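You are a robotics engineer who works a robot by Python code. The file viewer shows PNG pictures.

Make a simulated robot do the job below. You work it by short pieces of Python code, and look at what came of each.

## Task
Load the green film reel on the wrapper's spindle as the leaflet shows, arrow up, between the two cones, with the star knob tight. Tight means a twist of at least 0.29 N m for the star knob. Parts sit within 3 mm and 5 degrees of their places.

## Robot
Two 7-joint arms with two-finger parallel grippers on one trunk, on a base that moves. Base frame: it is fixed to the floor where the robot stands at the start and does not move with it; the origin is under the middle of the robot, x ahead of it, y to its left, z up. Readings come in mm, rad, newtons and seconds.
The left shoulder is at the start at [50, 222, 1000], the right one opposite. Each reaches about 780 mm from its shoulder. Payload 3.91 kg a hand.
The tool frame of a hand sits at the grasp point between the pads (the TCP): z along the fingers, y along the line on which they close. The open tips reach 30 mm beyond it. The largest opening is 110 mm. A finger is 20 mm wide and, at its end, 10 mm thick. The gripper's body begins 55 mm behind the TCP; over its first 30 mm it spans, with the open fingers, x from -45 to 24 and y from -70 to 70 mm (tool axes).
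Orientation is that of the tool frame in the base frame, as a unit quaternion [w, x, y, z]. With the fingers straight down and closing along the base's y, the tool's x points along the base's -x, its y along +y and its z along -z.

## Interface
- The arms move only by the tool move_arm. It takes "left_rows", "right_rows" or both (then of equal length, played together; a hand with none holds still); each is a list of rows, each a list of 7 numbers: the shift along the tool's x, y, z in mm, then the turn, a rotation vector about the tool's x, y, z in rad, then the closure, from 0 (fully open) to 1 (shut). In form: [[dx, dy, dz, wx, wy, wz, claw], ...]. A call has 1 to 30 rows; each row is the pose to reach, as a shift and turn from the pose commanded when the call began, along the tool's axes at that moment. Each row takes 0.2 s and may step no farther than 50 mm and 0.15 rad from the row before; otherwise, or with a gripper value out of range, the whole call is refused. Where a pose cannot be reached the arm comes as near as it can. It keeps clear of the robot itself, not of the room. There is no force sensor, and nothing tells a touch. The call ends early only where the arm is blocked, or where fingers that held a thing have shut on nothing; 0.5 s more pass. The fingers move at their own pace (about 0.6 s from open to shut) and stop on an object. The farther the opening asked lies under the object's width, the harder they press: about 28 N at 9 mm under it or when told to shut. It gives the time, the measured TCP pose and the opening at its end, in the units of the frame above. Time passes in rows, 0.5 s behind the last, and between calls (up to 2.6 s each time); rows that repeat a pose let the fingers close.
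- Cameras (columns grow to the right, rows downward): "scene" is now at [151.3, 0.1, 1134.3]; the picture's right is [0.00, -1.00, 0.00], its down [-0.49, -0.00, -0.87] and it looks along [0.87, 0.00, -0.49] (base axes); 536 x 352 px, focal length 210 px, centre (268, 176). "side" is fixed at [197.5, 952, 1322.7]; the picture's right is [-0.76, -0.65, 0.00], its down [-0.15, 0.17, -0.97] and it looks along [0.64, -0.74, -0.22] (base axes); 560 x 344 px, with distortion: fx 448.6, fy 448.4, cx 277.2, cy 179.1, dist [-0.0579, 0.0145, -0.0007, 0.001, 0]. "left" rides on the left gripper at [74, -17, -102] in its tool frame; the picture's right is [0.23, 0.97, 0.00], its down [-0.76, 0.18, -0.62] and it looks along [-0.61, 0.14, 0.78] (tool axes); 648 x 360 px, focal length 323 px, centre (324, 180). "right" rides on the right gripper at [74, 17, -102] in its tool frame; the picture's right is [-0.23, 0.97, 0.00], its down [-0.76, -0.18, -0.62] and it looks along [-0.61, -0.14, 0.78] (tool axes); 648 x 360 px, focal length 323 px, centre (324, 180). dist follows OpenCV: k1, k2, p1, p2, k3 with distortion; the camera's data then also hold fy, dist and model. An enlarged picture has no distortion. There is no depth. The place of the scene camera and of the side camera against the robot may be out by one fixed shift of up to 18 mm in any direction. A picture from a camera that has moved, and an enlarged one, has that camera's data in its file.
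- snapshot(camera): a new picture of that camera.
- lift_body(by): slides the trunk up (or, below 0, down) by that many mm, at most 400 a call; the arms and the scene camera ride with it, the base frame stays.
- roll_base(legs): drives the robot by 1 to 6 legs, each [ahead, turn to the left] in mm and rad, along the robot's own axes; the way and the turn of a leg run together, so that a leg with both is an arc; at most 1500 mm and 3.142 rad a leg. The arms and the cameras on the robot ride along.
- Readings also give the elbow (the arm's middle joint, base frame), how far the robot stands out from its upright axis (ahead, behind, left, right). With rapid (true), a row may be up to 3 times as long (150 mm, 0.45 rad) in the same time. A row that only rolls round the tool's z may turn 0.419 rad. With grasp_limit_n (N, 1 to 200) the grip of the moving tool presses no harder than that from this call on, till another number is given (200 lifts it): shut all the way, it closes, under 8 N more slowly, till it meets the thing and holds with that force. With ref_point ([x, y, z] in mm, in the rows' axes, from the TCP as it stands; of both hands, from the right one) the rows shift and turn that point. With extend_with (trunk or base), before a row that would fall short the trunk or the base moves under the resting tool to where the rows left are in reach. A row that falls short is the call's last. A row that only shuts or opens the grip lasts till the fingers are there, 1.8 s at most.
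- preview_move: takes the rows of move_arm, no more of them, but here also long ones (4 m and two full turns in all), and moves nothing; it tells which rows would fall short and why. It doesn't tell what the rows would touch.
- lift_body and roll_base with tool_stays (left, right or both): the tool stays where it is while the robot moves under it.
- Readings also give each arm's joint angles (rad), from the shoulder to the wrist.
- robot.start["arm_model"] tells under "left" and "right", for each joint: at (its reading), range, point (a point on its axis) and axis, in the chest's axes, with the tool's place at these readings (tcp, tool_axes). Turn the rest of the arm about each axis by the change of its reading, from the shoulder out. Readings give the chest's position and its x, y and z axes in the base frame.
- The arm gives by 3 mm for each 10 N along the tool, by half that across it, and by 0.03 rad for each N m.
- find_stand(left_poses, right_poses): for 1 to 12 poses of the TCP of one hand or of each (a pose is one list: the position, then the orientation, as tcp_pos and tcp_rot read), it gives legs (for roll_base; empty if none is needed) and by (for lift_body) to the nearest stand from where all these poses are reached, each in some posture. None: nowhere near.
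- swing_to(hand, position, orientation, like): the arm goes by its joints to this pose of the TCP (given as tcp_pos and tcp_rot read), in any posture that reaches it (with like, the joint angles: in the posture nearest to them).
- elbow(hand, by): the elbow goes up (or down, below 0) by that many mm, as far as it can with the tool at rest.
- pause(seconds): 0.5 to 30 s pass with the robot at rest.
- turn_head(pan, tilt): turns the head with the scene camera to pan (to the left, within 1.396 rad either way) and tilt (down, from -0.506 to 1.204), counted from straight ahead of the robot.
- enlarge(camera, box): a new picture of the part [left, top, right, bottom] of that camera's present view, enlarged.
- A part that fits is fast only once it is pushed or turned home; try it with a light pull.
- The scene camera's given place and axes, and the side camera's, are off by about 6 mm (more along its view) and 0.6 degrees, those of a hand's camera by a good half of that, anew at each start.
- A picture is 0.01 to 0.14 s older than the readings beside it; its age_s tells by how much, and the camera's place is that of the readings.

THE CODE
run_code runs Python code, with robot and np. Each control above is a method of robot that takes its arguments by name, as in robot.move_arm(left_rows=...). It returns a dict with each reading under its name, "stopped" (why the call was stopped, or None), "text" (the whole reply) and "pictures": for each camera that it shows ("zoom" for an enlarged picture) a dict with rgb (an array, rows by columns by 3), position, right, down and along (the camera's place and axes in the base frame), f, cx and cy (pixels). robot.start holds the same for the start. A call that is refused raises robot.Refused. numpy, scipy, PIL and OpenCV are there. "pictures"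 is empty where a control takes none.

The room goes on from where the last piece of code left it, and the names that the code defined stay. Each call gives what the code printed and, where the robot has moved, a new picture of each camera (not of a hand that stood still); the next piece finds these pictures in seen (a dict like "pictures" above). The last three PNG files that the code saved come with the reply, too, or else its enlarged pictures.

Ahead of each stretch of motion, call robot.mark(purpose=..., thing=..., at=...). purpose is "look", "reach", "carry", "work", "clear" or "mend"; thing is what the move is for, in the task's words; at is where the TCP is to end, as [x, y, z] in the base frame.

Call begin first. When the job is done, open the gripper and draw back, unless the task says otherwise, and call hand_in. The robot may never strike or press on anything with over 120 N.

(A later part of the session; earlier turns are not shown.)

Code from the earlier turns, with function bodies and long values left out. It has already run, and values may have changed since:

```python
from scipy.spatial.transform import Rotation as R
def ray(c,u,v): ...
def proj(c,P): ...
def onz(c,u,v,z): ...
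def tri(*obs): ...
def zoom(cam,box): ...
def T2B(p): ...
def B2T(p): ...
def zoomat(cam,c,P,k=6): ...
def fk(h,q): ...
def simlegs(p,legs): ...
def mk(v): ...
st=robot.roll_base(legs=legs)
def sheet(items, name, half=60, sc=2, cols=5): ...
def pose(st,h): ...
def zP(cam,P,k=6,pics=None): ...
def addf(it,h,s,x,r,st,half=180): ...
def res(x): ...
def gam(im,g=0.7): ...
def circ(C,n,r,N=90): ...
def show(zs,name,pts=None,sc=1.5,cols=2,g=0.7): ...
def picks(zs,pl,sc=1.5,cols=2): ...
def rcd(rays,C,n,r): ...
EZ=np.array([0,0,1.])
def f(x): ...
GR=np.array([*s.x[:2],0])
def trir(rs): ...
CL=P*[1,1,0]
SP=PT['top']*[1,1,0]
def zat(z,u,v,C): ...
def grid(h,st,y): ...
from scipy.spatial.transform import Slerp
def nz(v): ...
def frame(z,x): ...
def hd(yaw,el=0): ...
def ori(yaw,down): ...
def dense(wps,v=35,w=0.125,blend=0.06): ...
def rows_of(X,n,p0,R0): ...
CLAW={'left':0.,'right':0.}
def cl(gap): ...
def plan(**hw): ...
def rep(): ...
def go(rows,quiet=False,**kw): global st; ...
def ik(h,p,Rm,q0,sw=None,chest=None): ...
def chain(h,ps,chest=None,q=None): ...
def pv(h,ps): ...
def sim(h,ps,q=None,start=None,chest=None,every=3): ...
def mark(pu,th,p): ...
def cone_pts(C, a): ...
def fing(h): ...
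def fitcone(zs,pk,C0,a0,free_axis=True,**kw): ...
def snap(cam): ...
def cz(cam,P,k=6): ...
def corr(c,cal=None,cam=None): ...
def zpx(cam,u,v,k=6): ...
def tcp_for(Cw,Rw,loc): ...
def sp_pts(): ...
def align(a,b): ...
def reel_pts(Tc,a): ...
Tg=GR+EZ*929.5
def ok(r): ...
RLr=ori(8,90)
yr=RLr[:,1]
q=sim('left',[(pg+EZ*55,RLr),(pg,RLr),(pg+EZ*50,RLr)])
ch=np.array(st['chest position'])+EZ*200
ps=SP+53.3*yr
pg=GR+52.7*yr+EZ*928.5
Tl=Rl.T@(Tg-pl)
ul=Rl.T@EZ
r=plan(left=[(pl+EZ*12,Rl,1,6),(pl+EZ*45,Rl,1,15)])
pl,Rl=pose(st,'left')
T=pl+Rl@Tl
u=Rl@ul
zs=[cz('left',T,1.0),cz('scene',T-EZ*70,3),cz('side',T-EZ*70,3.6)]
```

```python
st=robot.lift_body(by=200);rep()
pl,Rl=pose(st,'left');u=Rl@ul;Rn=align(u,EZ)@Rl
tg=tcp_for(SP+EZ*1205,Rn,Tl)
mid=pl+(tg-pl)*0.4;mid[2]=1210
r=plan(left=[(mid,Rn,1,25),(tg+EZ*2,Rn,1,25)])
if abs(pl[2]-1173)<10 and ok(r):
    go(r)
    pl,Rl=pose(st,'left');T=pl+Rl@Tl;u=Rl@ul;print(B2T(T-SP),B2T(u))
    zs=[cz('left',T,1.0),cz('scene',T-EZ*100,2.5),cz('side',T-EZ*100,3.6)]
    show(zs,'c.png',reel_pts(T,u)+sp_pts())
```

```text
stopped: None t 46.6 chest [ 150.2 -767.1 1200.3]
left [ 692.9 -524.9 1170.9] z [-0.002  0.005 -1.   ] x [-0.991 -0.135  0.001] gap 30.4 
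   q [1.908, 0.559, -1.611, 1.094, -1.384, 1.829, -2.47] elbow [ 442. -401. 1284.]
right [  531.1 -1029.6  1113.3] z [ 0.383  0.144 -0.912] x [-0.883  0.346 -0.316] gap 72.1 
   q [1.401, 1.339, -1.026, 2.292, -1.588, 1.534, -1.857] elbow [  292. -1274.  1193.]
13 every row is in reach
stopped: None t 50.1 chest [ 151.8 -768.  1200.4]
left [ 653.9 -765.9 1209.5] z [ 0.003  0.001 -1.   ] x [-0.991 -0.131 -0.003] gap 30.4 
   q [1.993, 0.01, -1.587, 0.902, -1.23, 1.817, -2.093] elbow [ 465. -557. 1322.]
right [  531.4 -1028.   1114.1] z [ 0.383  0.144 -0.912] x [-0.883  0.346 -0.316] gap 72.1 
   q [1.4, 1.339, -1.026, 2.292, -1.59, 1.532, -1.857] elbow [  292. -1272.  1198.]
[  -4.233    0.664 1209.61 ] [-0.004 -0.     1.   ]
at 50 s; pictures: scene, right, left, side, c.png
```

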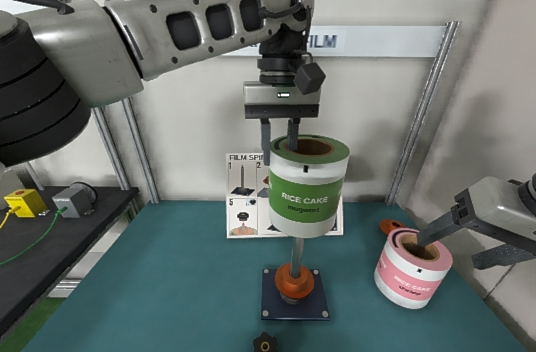

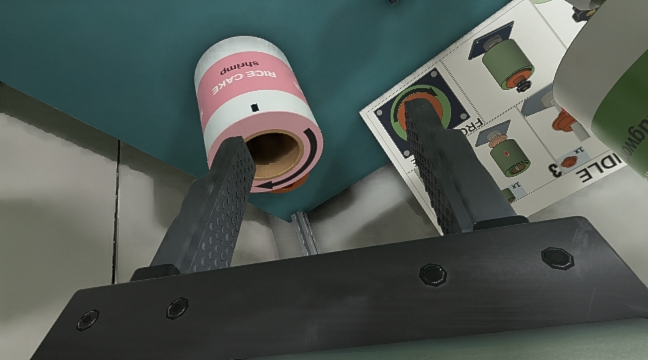

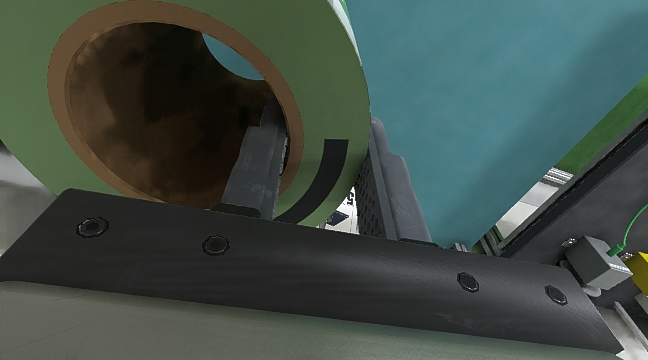

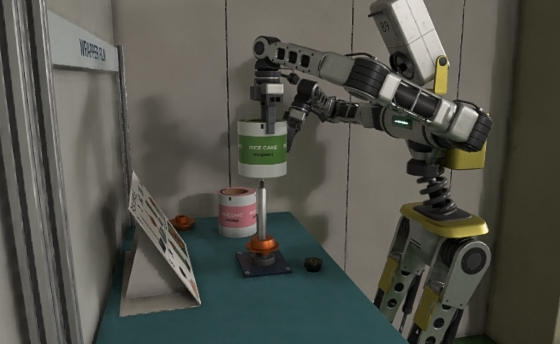

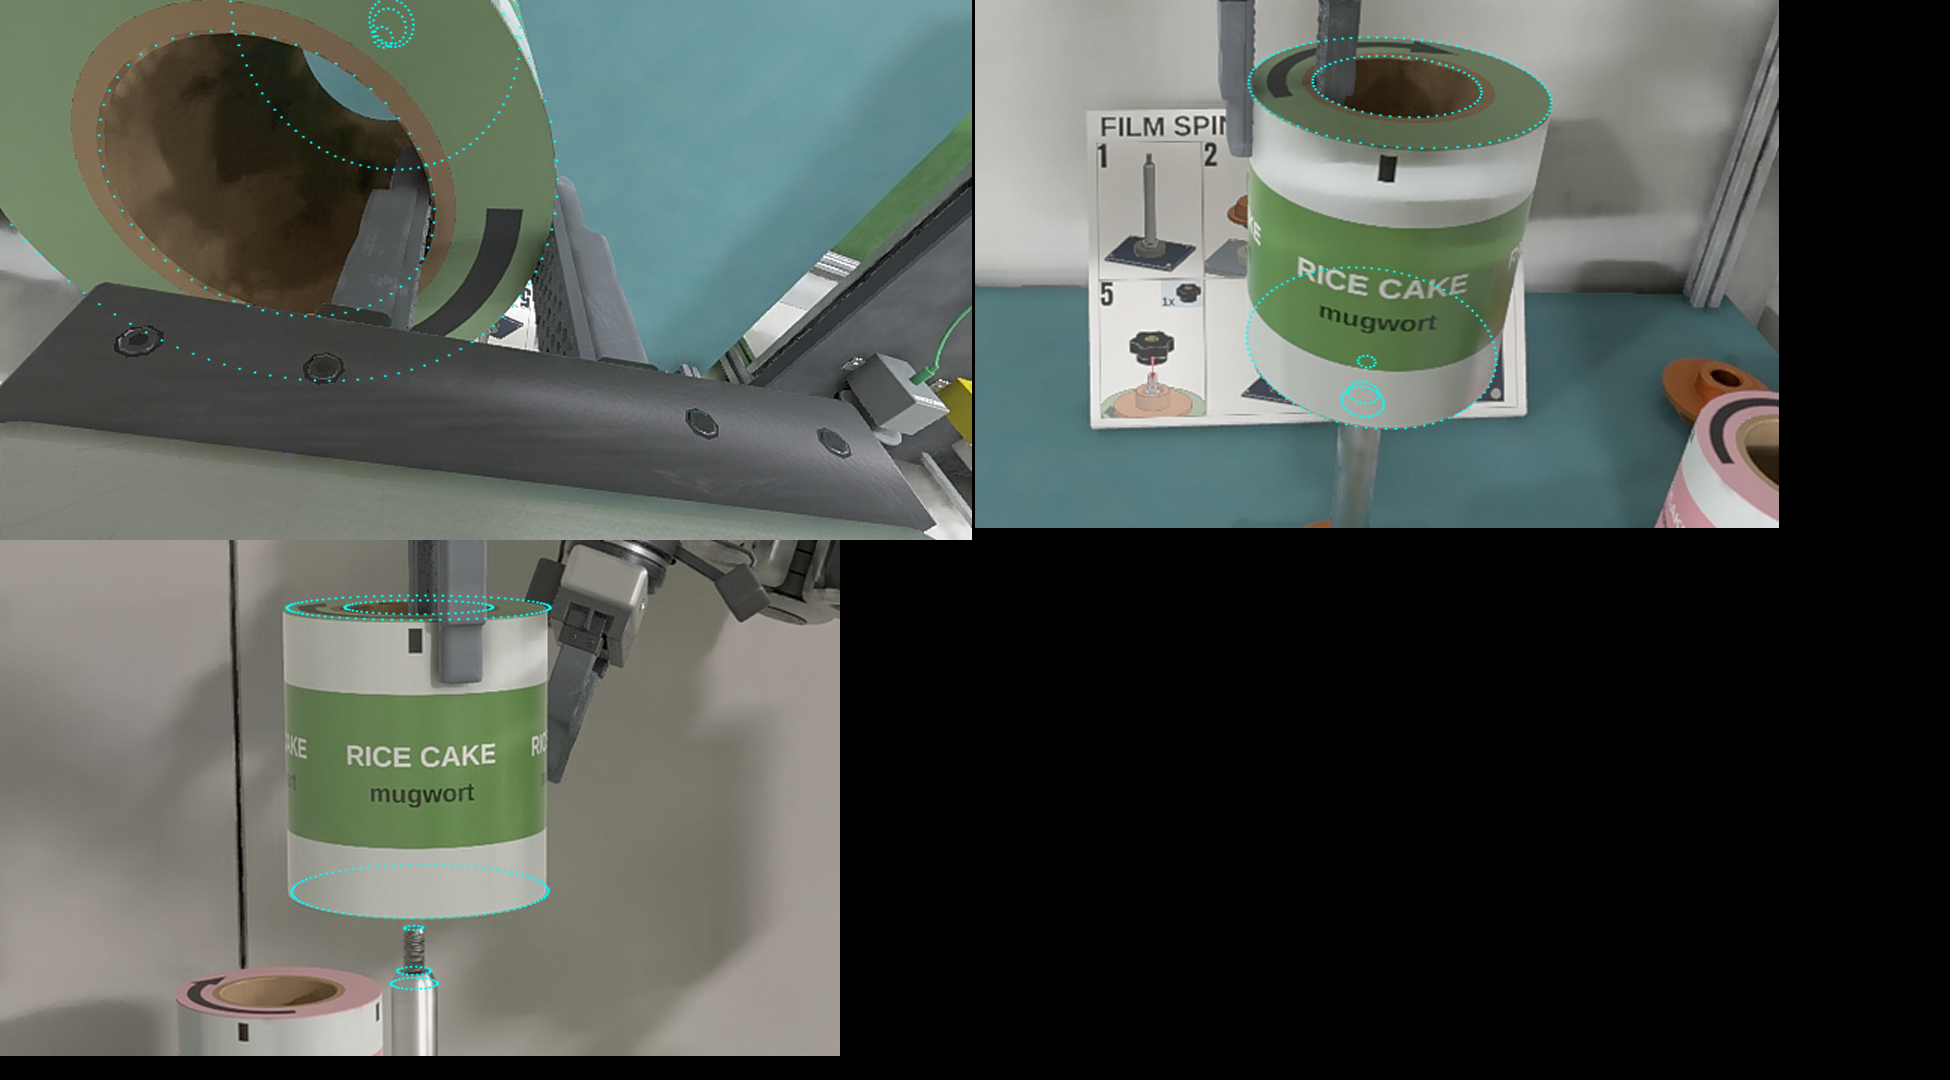

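```python
Tn=T*[1,1,0]+T2B([2.5,-0.3,0])
r=plan(left=[(tcp_for(Tn+EZ*1170,Rl,Tl),Rl,1,22),(tcp_for(Tn+EZ*1018,Rl,Tl),Rl,1,24)])
if ok(r):
    go(r)
    pl,Rl=pose(st,'left');T=pl+Rl@Tl;u=Rl@ul;print(B2T(T-SP),B2T(u))
    zs=[cz('left',T,1.0),cz('scene',T-EZ*60,3.5),cz('side',T-EZ*150,6),cz('side',T+EZ*20,6)]
    show(zs,'c.png',reel_pts(T,u)+sp_pts()+cone_pts(SP+EZ*838.3,EZ)[:1])
```

```text
11 every row is in reach
stopped: None t 52.8 chest [ 151.7 -766.9 1197.2]
left [ 658.  -767.1 1016.7] z [-0.001  0.003 -1.   ] x [-0.991 -0.134  0.001] gap 30.4 
   q [1.705, 0.094, -1.759, 1.161, -1.382, 1.466, -1.977] elbow [ 492. -531. 1235.]
right [  531.3 -1028.   1114.1] z [ 0.383  0.144 -0.912] x [-0.883  0.346 -0.316] gap 72.1 
   q [1.405, 1.337, -1.023, 2.29, -1.585, 1.539, -1.857] elbow [  292. -1272.  1197.]
[   0.083   -0.58  1016.709] [-0.001 -0.002  1.   ]
at 53 s; pictures: scene, left, side, c.png
```

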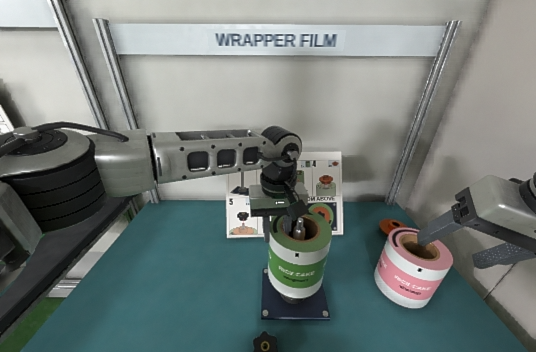

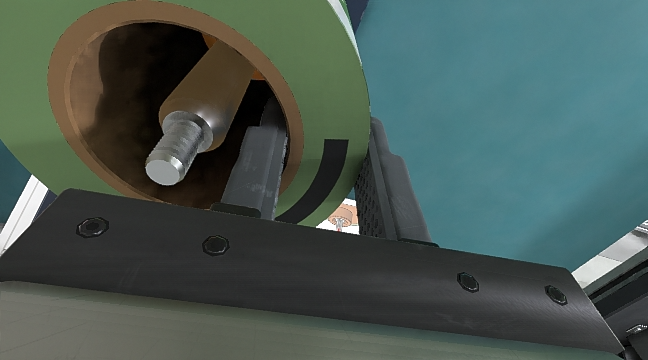

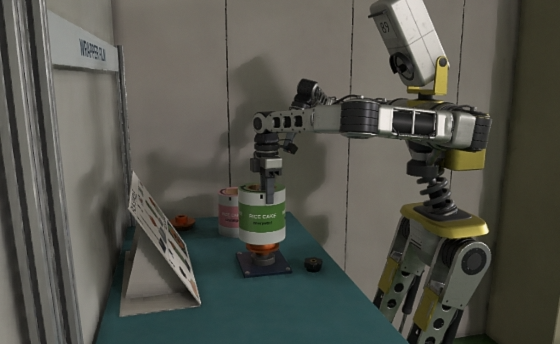

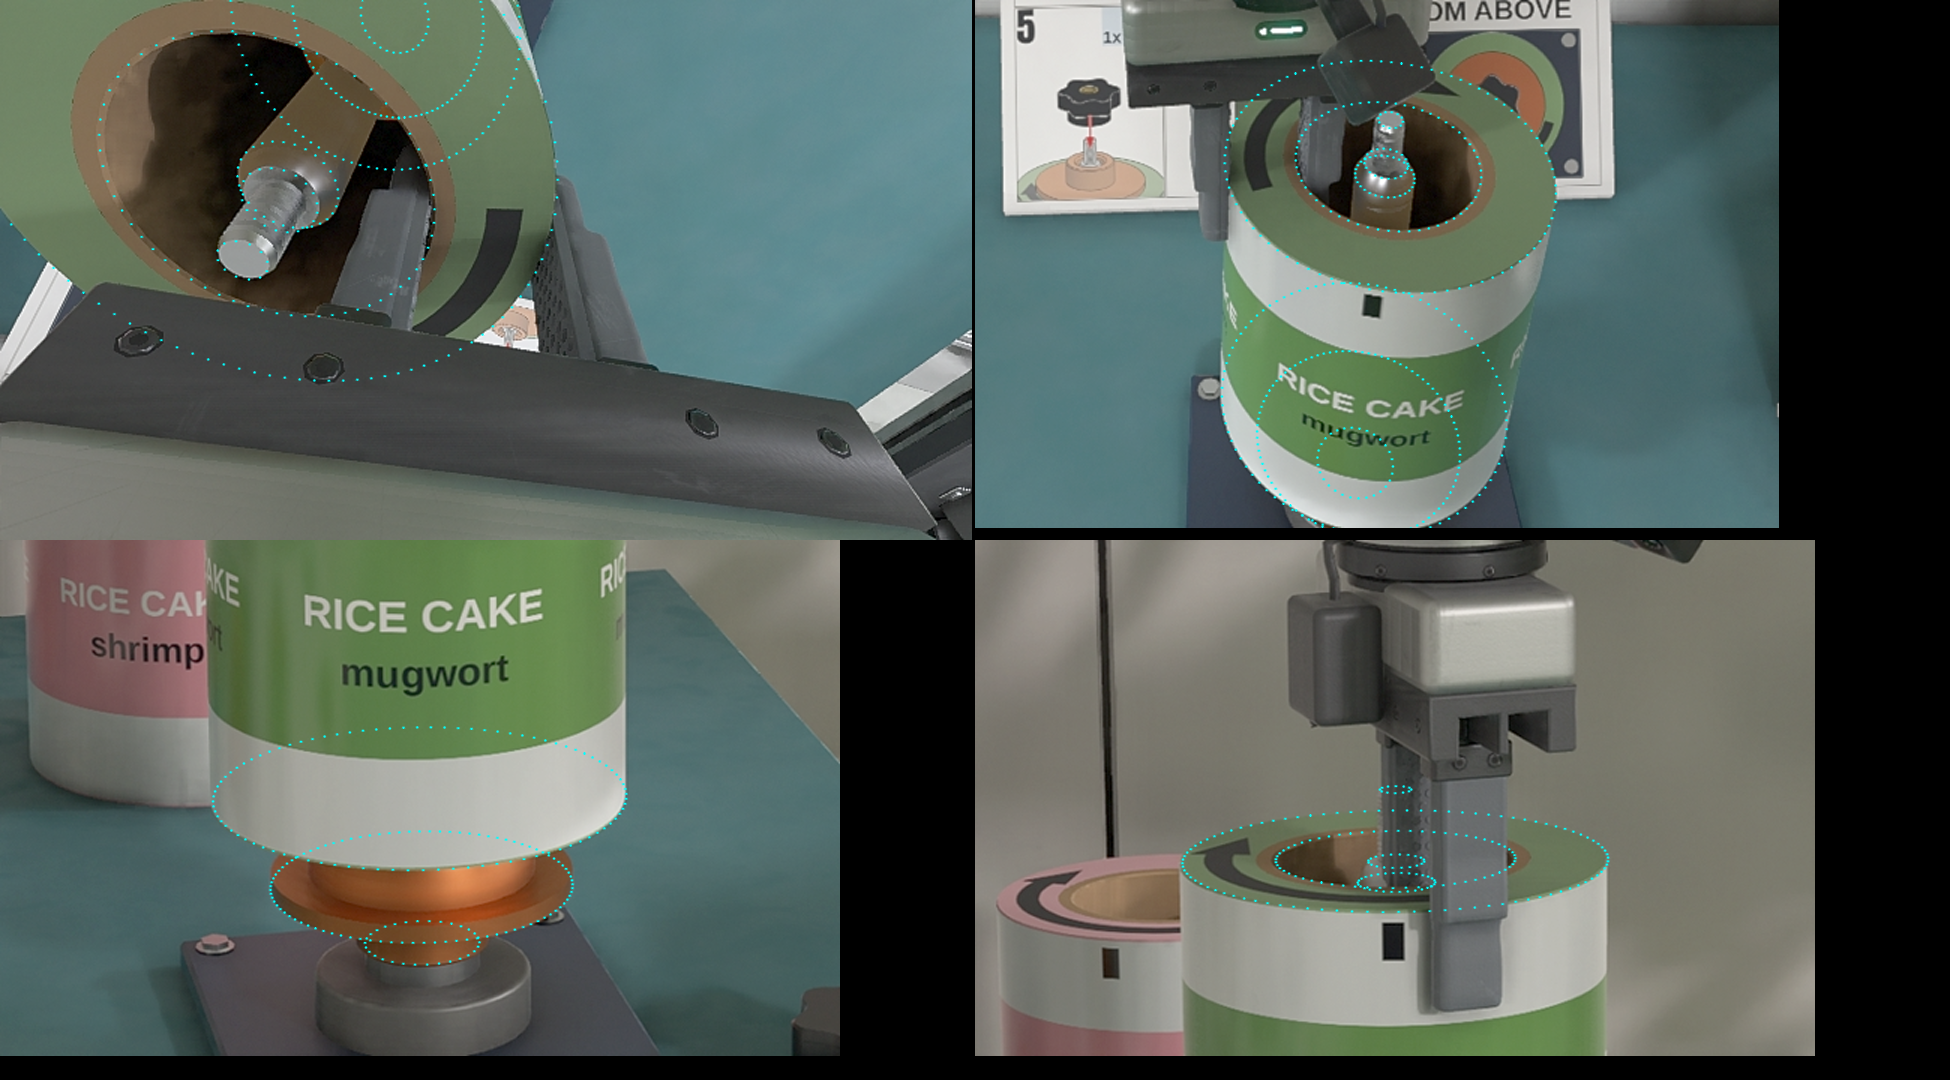

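```python
r=plan(left=[(pl+T2B([-0.5,0.5,-28]),Rl,1,8)]);go(r)
pl,Rl=pose(st,'left');T=pl+Rl@Tl;u=Rl@ul;print(B2T(T-SP),B2T(u))
zs=[cz('left',T,1.0),cz('scene',T-EZ*60,3.5),cz('side',T-EZ*150,6),cz('side',T+EZ*20,6)]
show(zs,'c.png',reel_pts(SP+EZ*990.5,EZ)+sp_pts())
```

```text
stopped: None t 54.2 chest [ 151.3 -766.8 1197.2]
left [ 656.4 -766.9  991.8] z [ 0.    -0.004 -1.   ] x [-0.991 -0.134  0.   ] gap 30.4 
   q [1.66, 0.099, -1.778, 1.168, -1.408, 1.421, -1.976] elbow [ 492. -532. 1220.]
right [  531.1 -1027.9  1114.3] z [ 0.383  0.144 -0.912] x [-0.883  0.346 -0.316] gap 72.1 
   q [1.405, 1.337, -1.023, 2.29, -1.585, 1.539, -1.857] elbow [  292. -1272.  1197.]
[ -1.596  -0.331 992.183] [-0.002  0.005  1.   ]
at 54 s; pictures: scene, left, side, c.png
```

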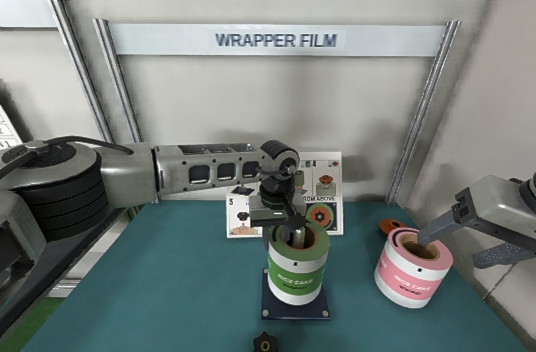

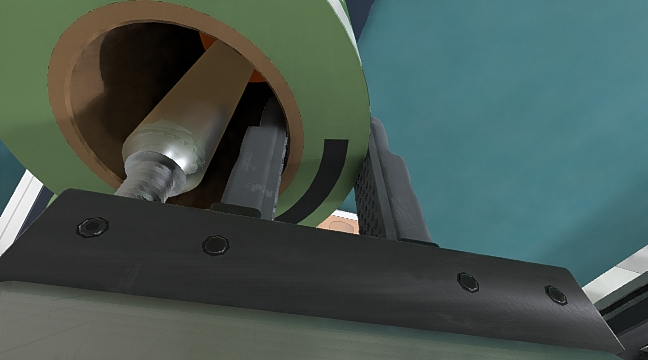

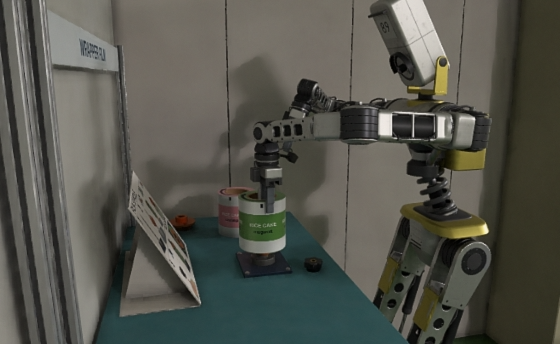

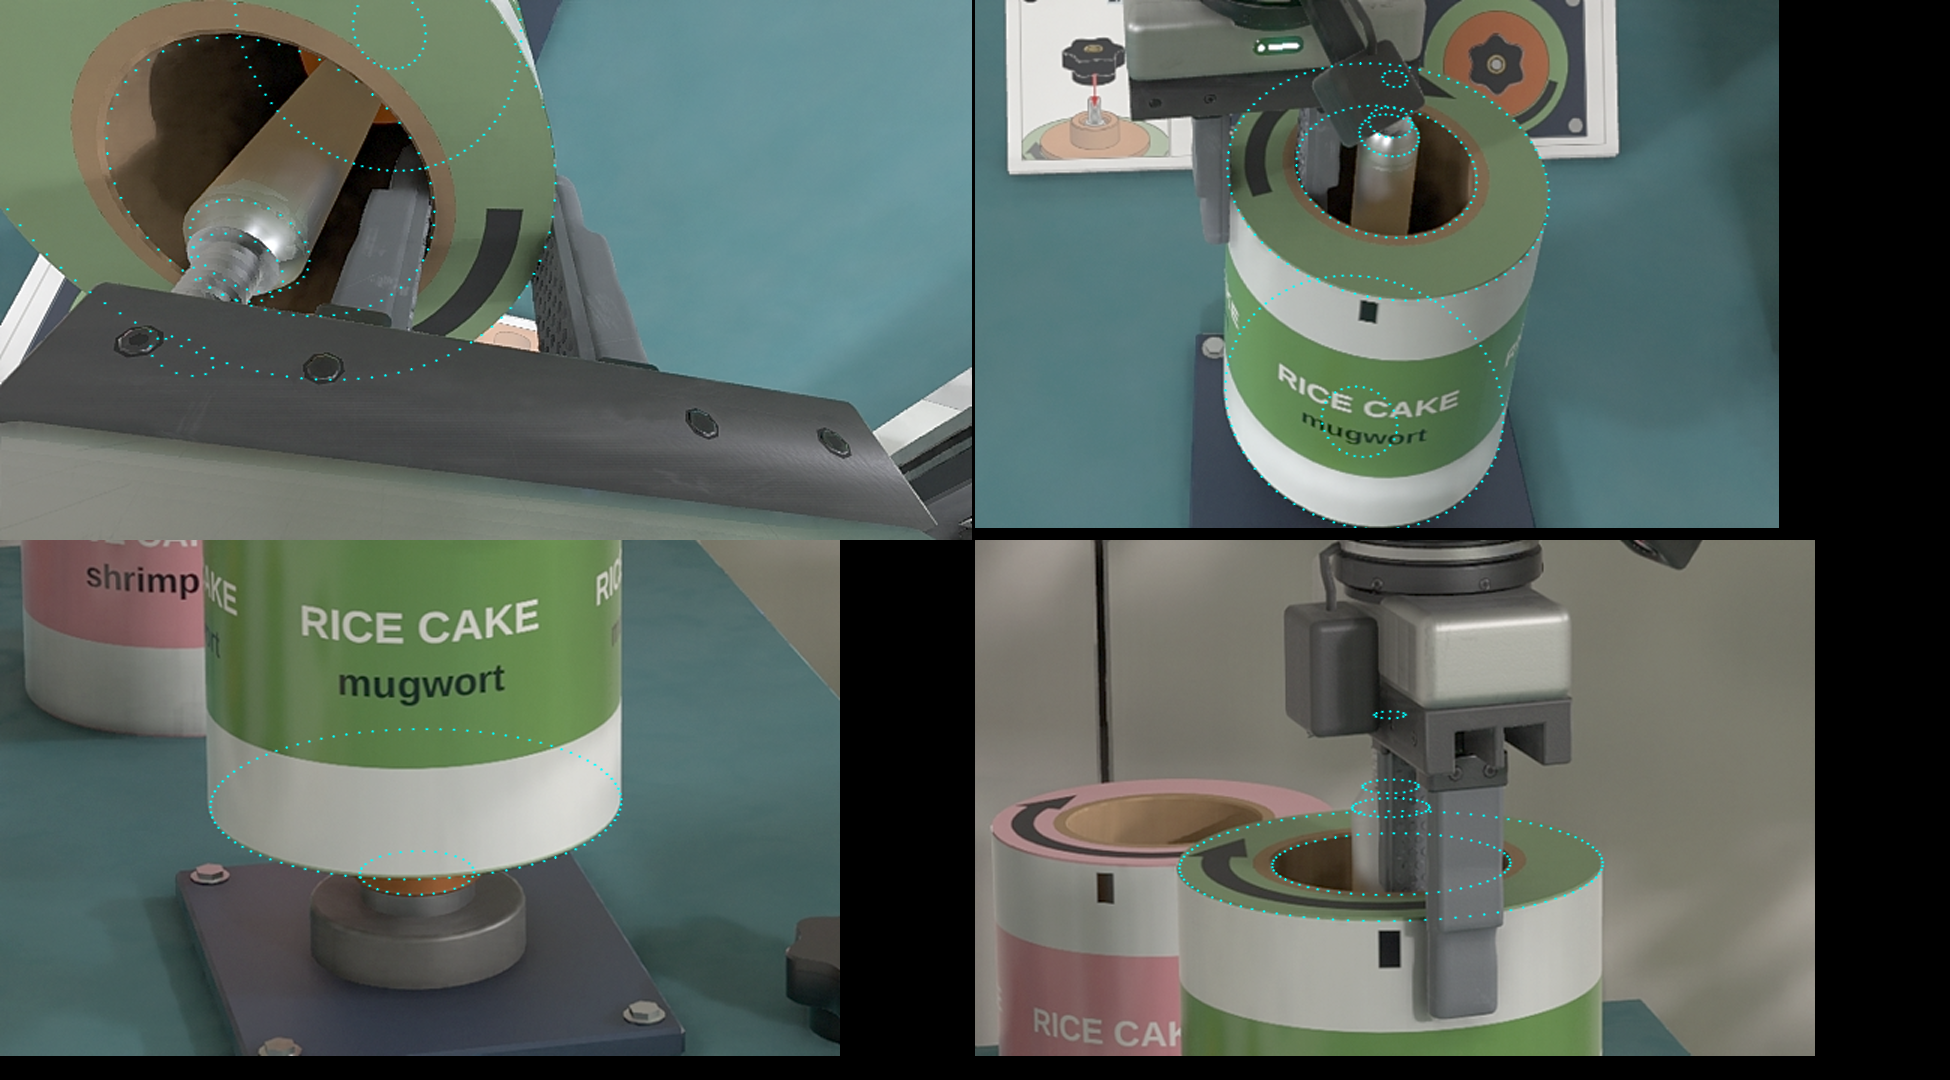

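```python
prest=T2B([475,-580,1055])
mark('clear','green film reel',prest)
CLAW['left']=cl(39)
r=plan(left=[(pl+EZ*55+Rl[:,1]*1.0,Rl,cl(39),18),(pl+EZ*68+Rl[:,1]*20,Rl,cl(39),22),(prest,Rl,cl(80))])
r['left_rows'].insert(0,[0,0,0,0,0,0,cl(39)])
for w in r['left_rows'][:8]: print(np.round(w,2))
if ok(r):
    go(r)
    T=SP+EZ*990.5
    zs=[cz('scene',T-EZ*50,3.5),cz('side',T-EZ*60,3.5),cz('scene',CL+EZ*804,6),zpx('side',420,270,2.4)]
    kn=[np.array([T2B([x,-767+y,z]) for x in range(150,451,50) for z in(550,650,750,780,850)]) for y in(130,)]
    show(zs,'c.png',reel_pts(T,EZ)+sp_pts()+cone_pts(CL+EZ*804.5,-EZ)+kn)
else: CLAW['left']=1
```

```text
[0.   0.   0.   0.   0.   0.   0.65]
[ 0.    0.03 -1.9  -0.   -0.   -0.    0.65]
[  0.     0.17 -12.31  -0.    -0.    -0.     0.65]
[  0.01   0.4  -28.94  -0.    -0.    -0.     0.65]
[  0.01   1.98 -46.29  -0.    -0.    -0.     0.65]
[  1.4   11.95 -60.4   -0.    -0.    -0.     0.64]
[ 12.03  33.07 -66.79  -0.    -0.    -0.     0.62]
[ 32.27  59.18 -67.18  -0.    -0.    -0.     0.57]
15 every row is in reach
stopped: None t 58.4 chest [ 149.4 -767.  1200.3]
left [ 476.  -581.6 1054.2] z [-0.     0.004 -1.   ] x [-0.991 -0.131 -0.   ] gap 79.3 
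   q [1.892, 0.949, -1.752, 2.264, -1.377, 1.522, -1.733] elbow [ 374. -313. 1256.]
right [  532.5 -1027.6  1113.9] z [ 0.386  0.142 -0.911] x [-0.883  0.344 -0.321] gap 72.1 
   q [1.401, 1.339, -1.026, 2.292, -1.59, 1.532, -1.857] elbow [  294. -1273.  1195.]
at 58 s; pictures: scene, left, side, c.png
```

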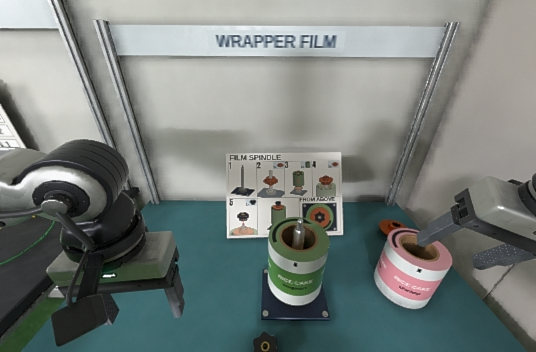

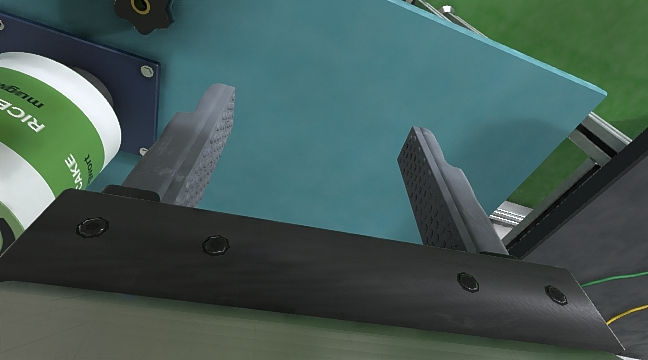

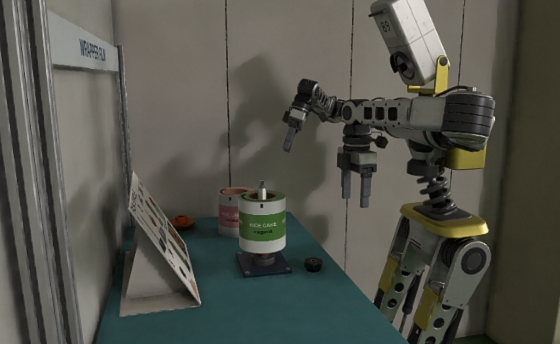

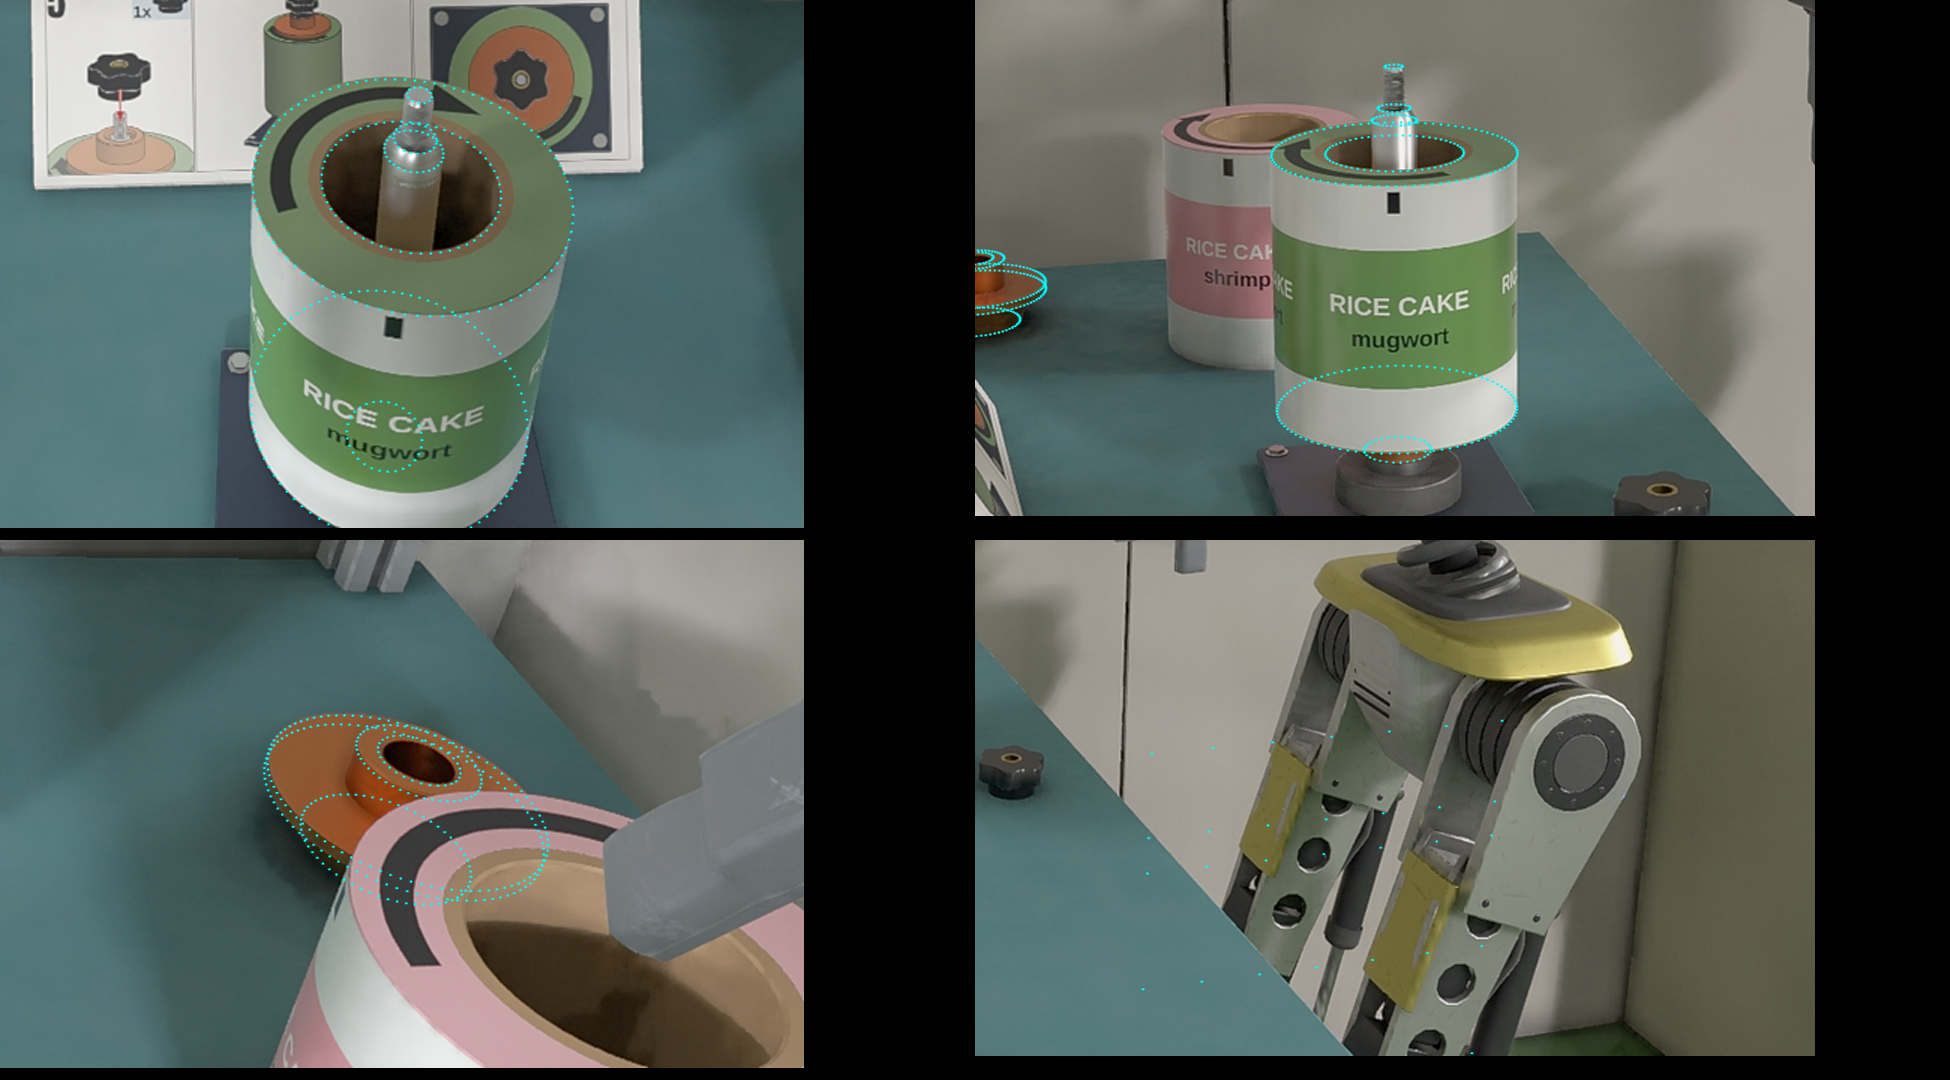

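```python
RRf=ori(-48,68);pf=CL+EZ*820-22.5*RRf[:,2]
ch=np.array(st['chest position'])+145*np.array(st['chest axes'][0])
p,Rm=pose(st,'right')
RRs=ori(30,68)
q=sim('right',[(pf+EZ*130,RRf),(pf,RRf),(pf+EZ*150,RRf),(SP+EZ*1110,RRs),(SP+EZ*1030,RRs)],start=(p+ch-st['chest position'],Rm),chest=ch)
print('leaflet BR',B2T(onz(corr(snap('scene')),343.5,235,780)))
mark('reach','second cone',pf)
st=robot.roll_base(legs=[[145,0]]);rep()
r=plan(right=[(pf+EZ*150-hd(-21)*25,RRf,cl(76)),(pf+EZ*45,RRf,cl(76),28)])
if not st['stopped'] and ok(r):
    go(r)
    C=CL+EZ*804.5
    zs=[cz('right',C,1.6),cz('side',C+EZ*30,5)]
    show(zs,'c.png',cone_pts(C,-EZ)+fing('right'))
```

```text
right [  890. -1196.   971.] [ 1.31  0.84 -1.28  1.09 -2.11  1.39 -2.04] maxerr 0.0 maxstep 0.18 elbow [  558. -1192.  1151.] n 11
right [  890. -1196.   841.] [ 1.11  0.71 -1.32  0.85 -2.15  1.1  -2.03] maxerr 0.0 maxstep 0.08 elbow [  566. -1162.  1099.] n 6
right [  890. -1196.   991.] [ 1.34  0.85 -1.27  1.1  -2.1   1.43 -2.05] maxerr 0.0 maxstep 0.07 elbow [  558. -1193.  1158.] n 7
right [ 664. -818. 1110.] [ 1.53  0.57 -1.19  2.21 -1.74  1.7  -2.07] maxerr 0.0 maxstep 0.15 elbow [  610. -1128.  1197.] n 17
right [ 664. -818. 1030.] [ 1.37  0.61 -1.34  2.26 -1.97  1.58 -2.07] maxerr 0.0 maxstep 0.09 elbow [  600. -1138.  1153.] n 5
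leaflet BR [  887.872 -1021.936   780.   ]
stopped: None t 60.1 chest [ 293.3 -764.7 1200.2]
left [ 619.7 -577.7 1054.1] z [-0.     0.004 -1.   ] x [-0.991 -0.131 -0.   ] gap 79.3 
   q [1.892, 0.949, -1.752, 2.264, -1.377, 1.52, -1.733] elbow [ 517. -311. 1254.]
right [  675.6 -1026.4  1115.7] z [ 0.384  0.142 -0.912] x [-0.883  0.345 -0.318] gap 72.1 
   q [1.401, 1.339, -1.026, 2.292, -1.59, 1.532, -1.857] elbow [  434. -1276.  1196.]
15 every row is in reach
stopped: None t 63.6 chest [ 293.6 -764.8 1200.2]
left [ 620.  -577.7 1054.3] z [-0.     0.004 -1.   ] x [-0.991 -0.131 -0.   ] gap 79.3 
   q [1.892, 0.949, -1.752, 2.264, -1.377, 1.52, -1.733] elbow [ 517. -311. 1254.]
right [  890.5 -1196.2   882.9] z [ 0.25  -0.275 -0.928] x [-0.621  0.691 -0.372] gap 75.2 
   q [1.161, 0.764, -1.285, 0.955, -2.152, 1.21, -2.028] elbow [  565. -1175.  1112.]
at 64 s; pictures: scene, right, left, side, c.png
```

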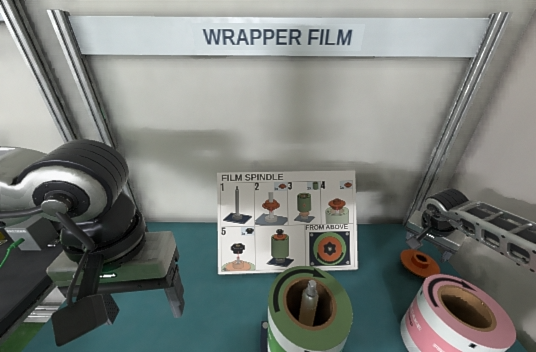

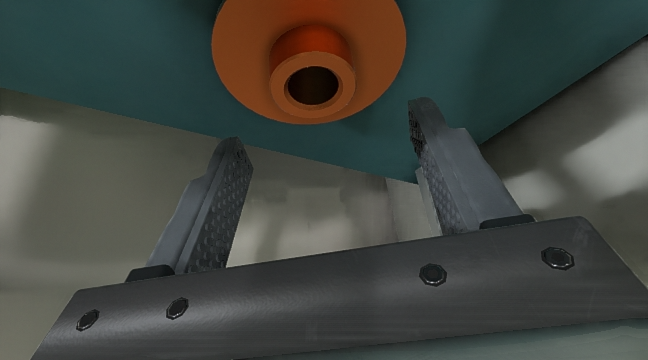

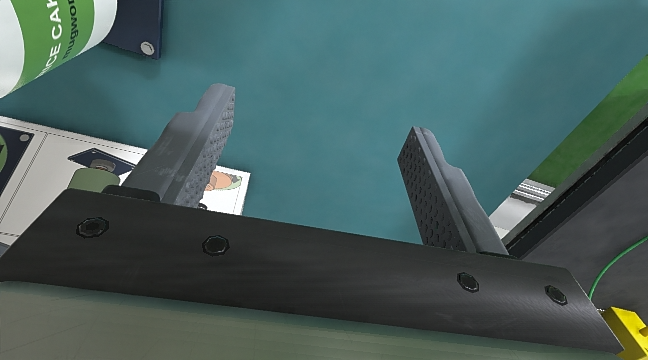

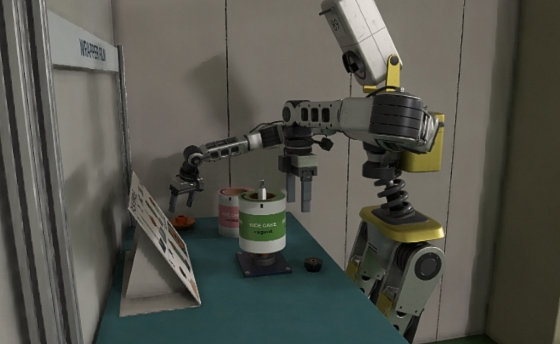

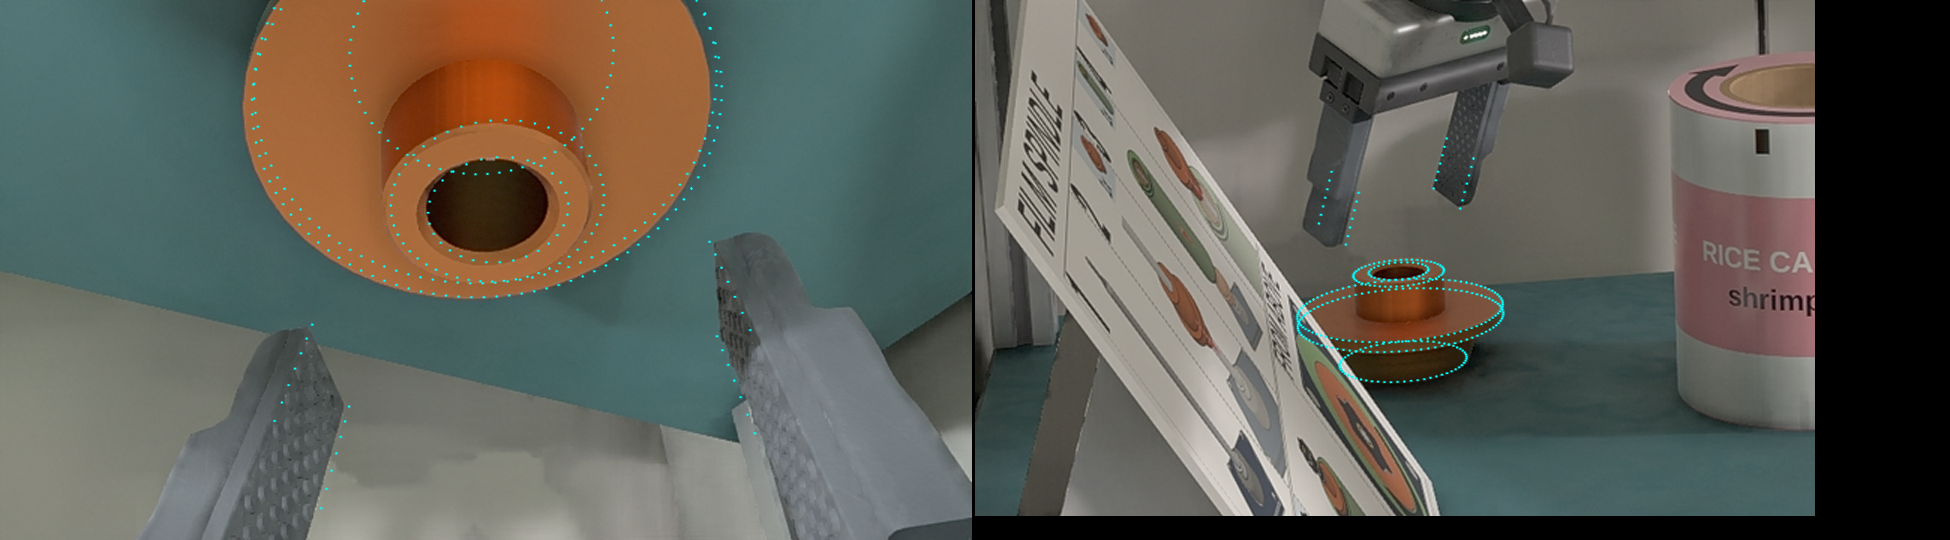

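```python
p,Rm=pose(st,'right')
CL2=CL-2*Rm[:,1];pf=CL2+EZ*820.5-22.5*RRf[:,2]
r=plan(right=[(pf,RRf,cl(66),18)])
if ok(r):
    go(r)
    C=CL2+EZ*804.5
    zs=[cz('right',C,1.5),cz('side',C+EZ*30,5)]
    show(zs,'c.png',cone_pts(C,-EZ)+fing('right'))
```

```text
5 every row is in reach
stopped: None t 64.8 chest [ 293.6 -764.7 1200.2]
left [ 620.  -577.6 1054.3] z [-0.     0.004 -1.   ] x [-0.991 -0.131 -0.   ] gap 79.3 
   q [1.892, 0.949, -1.752, 2.264, -1.377, 1.52, -1.733] elbow [ 517. -311. 1254.]
right [  889.  -1196.9   843. ] z [ 0.249 -0.283 -0.926] x [-0.619  0.689 -0.377] gap 66.5 
   q [1.103, 0.712, -1.302, 0.859, -2.169, 1.117, -2.03] elbow [  566. -1164.  1101.]
at 65 s; pictures: scene, right, side, c.png
```

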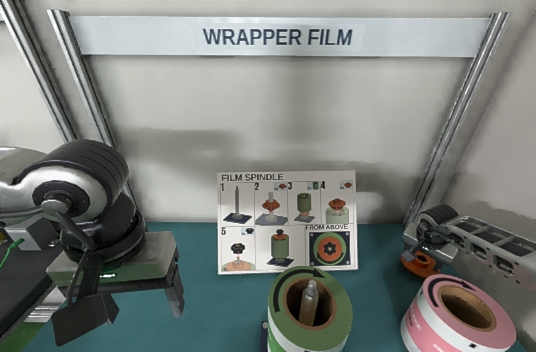

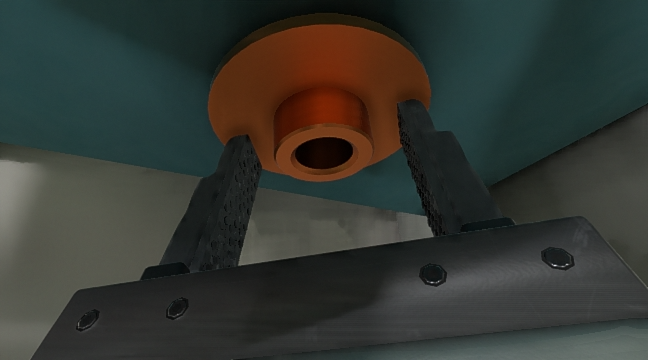

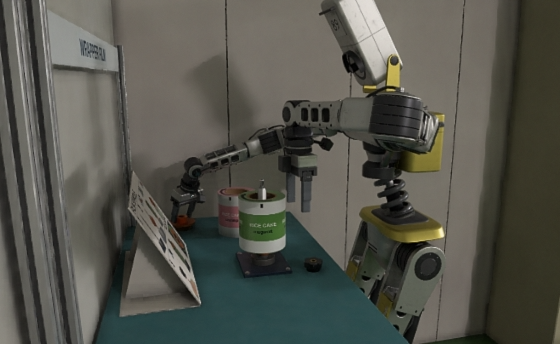

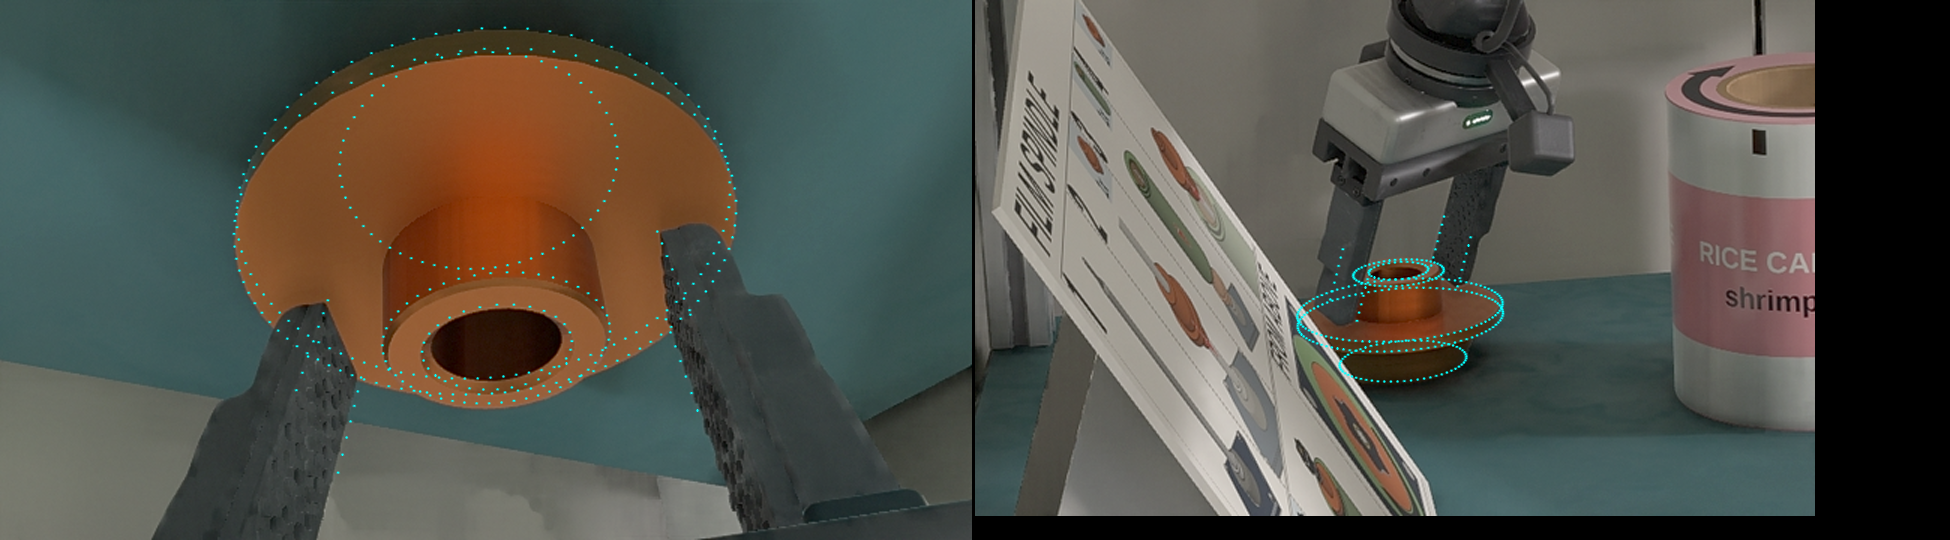

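```python
go({'right_rows':[[0,0,0,0,0,0,1]]},quiet=True);print(st['right_finger_gap'])
p,Rm=pose(st,'right');Cr=Rm.T@(C-p);Cr[1]=0;Cr[0]-=0.8;ar=Rm.T@(-EZ);ar[1]=0;ar=nz(ar);print(Cr,ar)
RRs=ori(30,68);RRs=align(RRs@ar,-EZ)@RRs
mark('carry','second cone',tcp_for(SP+EZ*993.5,RRs,Cr))
Rmid=Slerp([0,1],R.from_matrix([Rm,RRs]))
Ra,Rb=Rmid(0.12).as_matrix(),Rmid(0.8).as_matrix()
r=plan(right=[(p+EZ*40,Rm,1,20),(tcp_for(CL2+EZ*1000+hd(120)*25,Ra,Cr),Ra,1),(tcp_for(SP+EZ*1088+hd(-59)*95,Rb,Cr),Rb,1),(tcp_for(SP+EZ*1082,RRs,Cr),RRs,1,28),(tcp_for(SP+EZ*1074,RRs,Cr),RRs,1,10)])
if 40<st['right_finger_gap']<45 and ok(r):
    go(r)
    p,Rm=pose(st,'right');C=p+Rm@Cr;a=Rm@ar;print(B2T(C-SP),B2T(a))
    zs=[cz('right',C,1.5),cz('side',C-EZ*20,6),cz('scene',C,3)]
    show(zs,'c.png',cone_pts(C,a)+sp_pts()+reel_pts(T,EZ)[:2])
```

```text
43.7
[ 5.664  0.    39.269] [0.377 0.    0.926]
25 every row is in reach
stopped: None t 71.2 chest [ 294.5 -766.4 1202. ]
left [ 620.3 -577.6 1054.2] z [-0.     0.004 -1.   ] x [-0.991 -0.131 -0.   ] gap 79.3 
   q [1.888, 0.949, -1.754, 2.265, -1.382, 1.518, -1.733] elbow [ 517. -310. 1257.]
right [ 654.  -822.3 1112.4] z [ 0.327  0.19  -0.926] x [-0.804 -0.459 -0.378] gap 43.7 
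   q [1.524, 0.586, -1.18, 2.244, -1.73, 1.71, -2.046] elbow [  606. -1132.  1197.]
[  -1.292    0.776 1073.904] [-0.001  0.003 -1.   ]
at 71 s; pictures: scene, right, side, c.png
```

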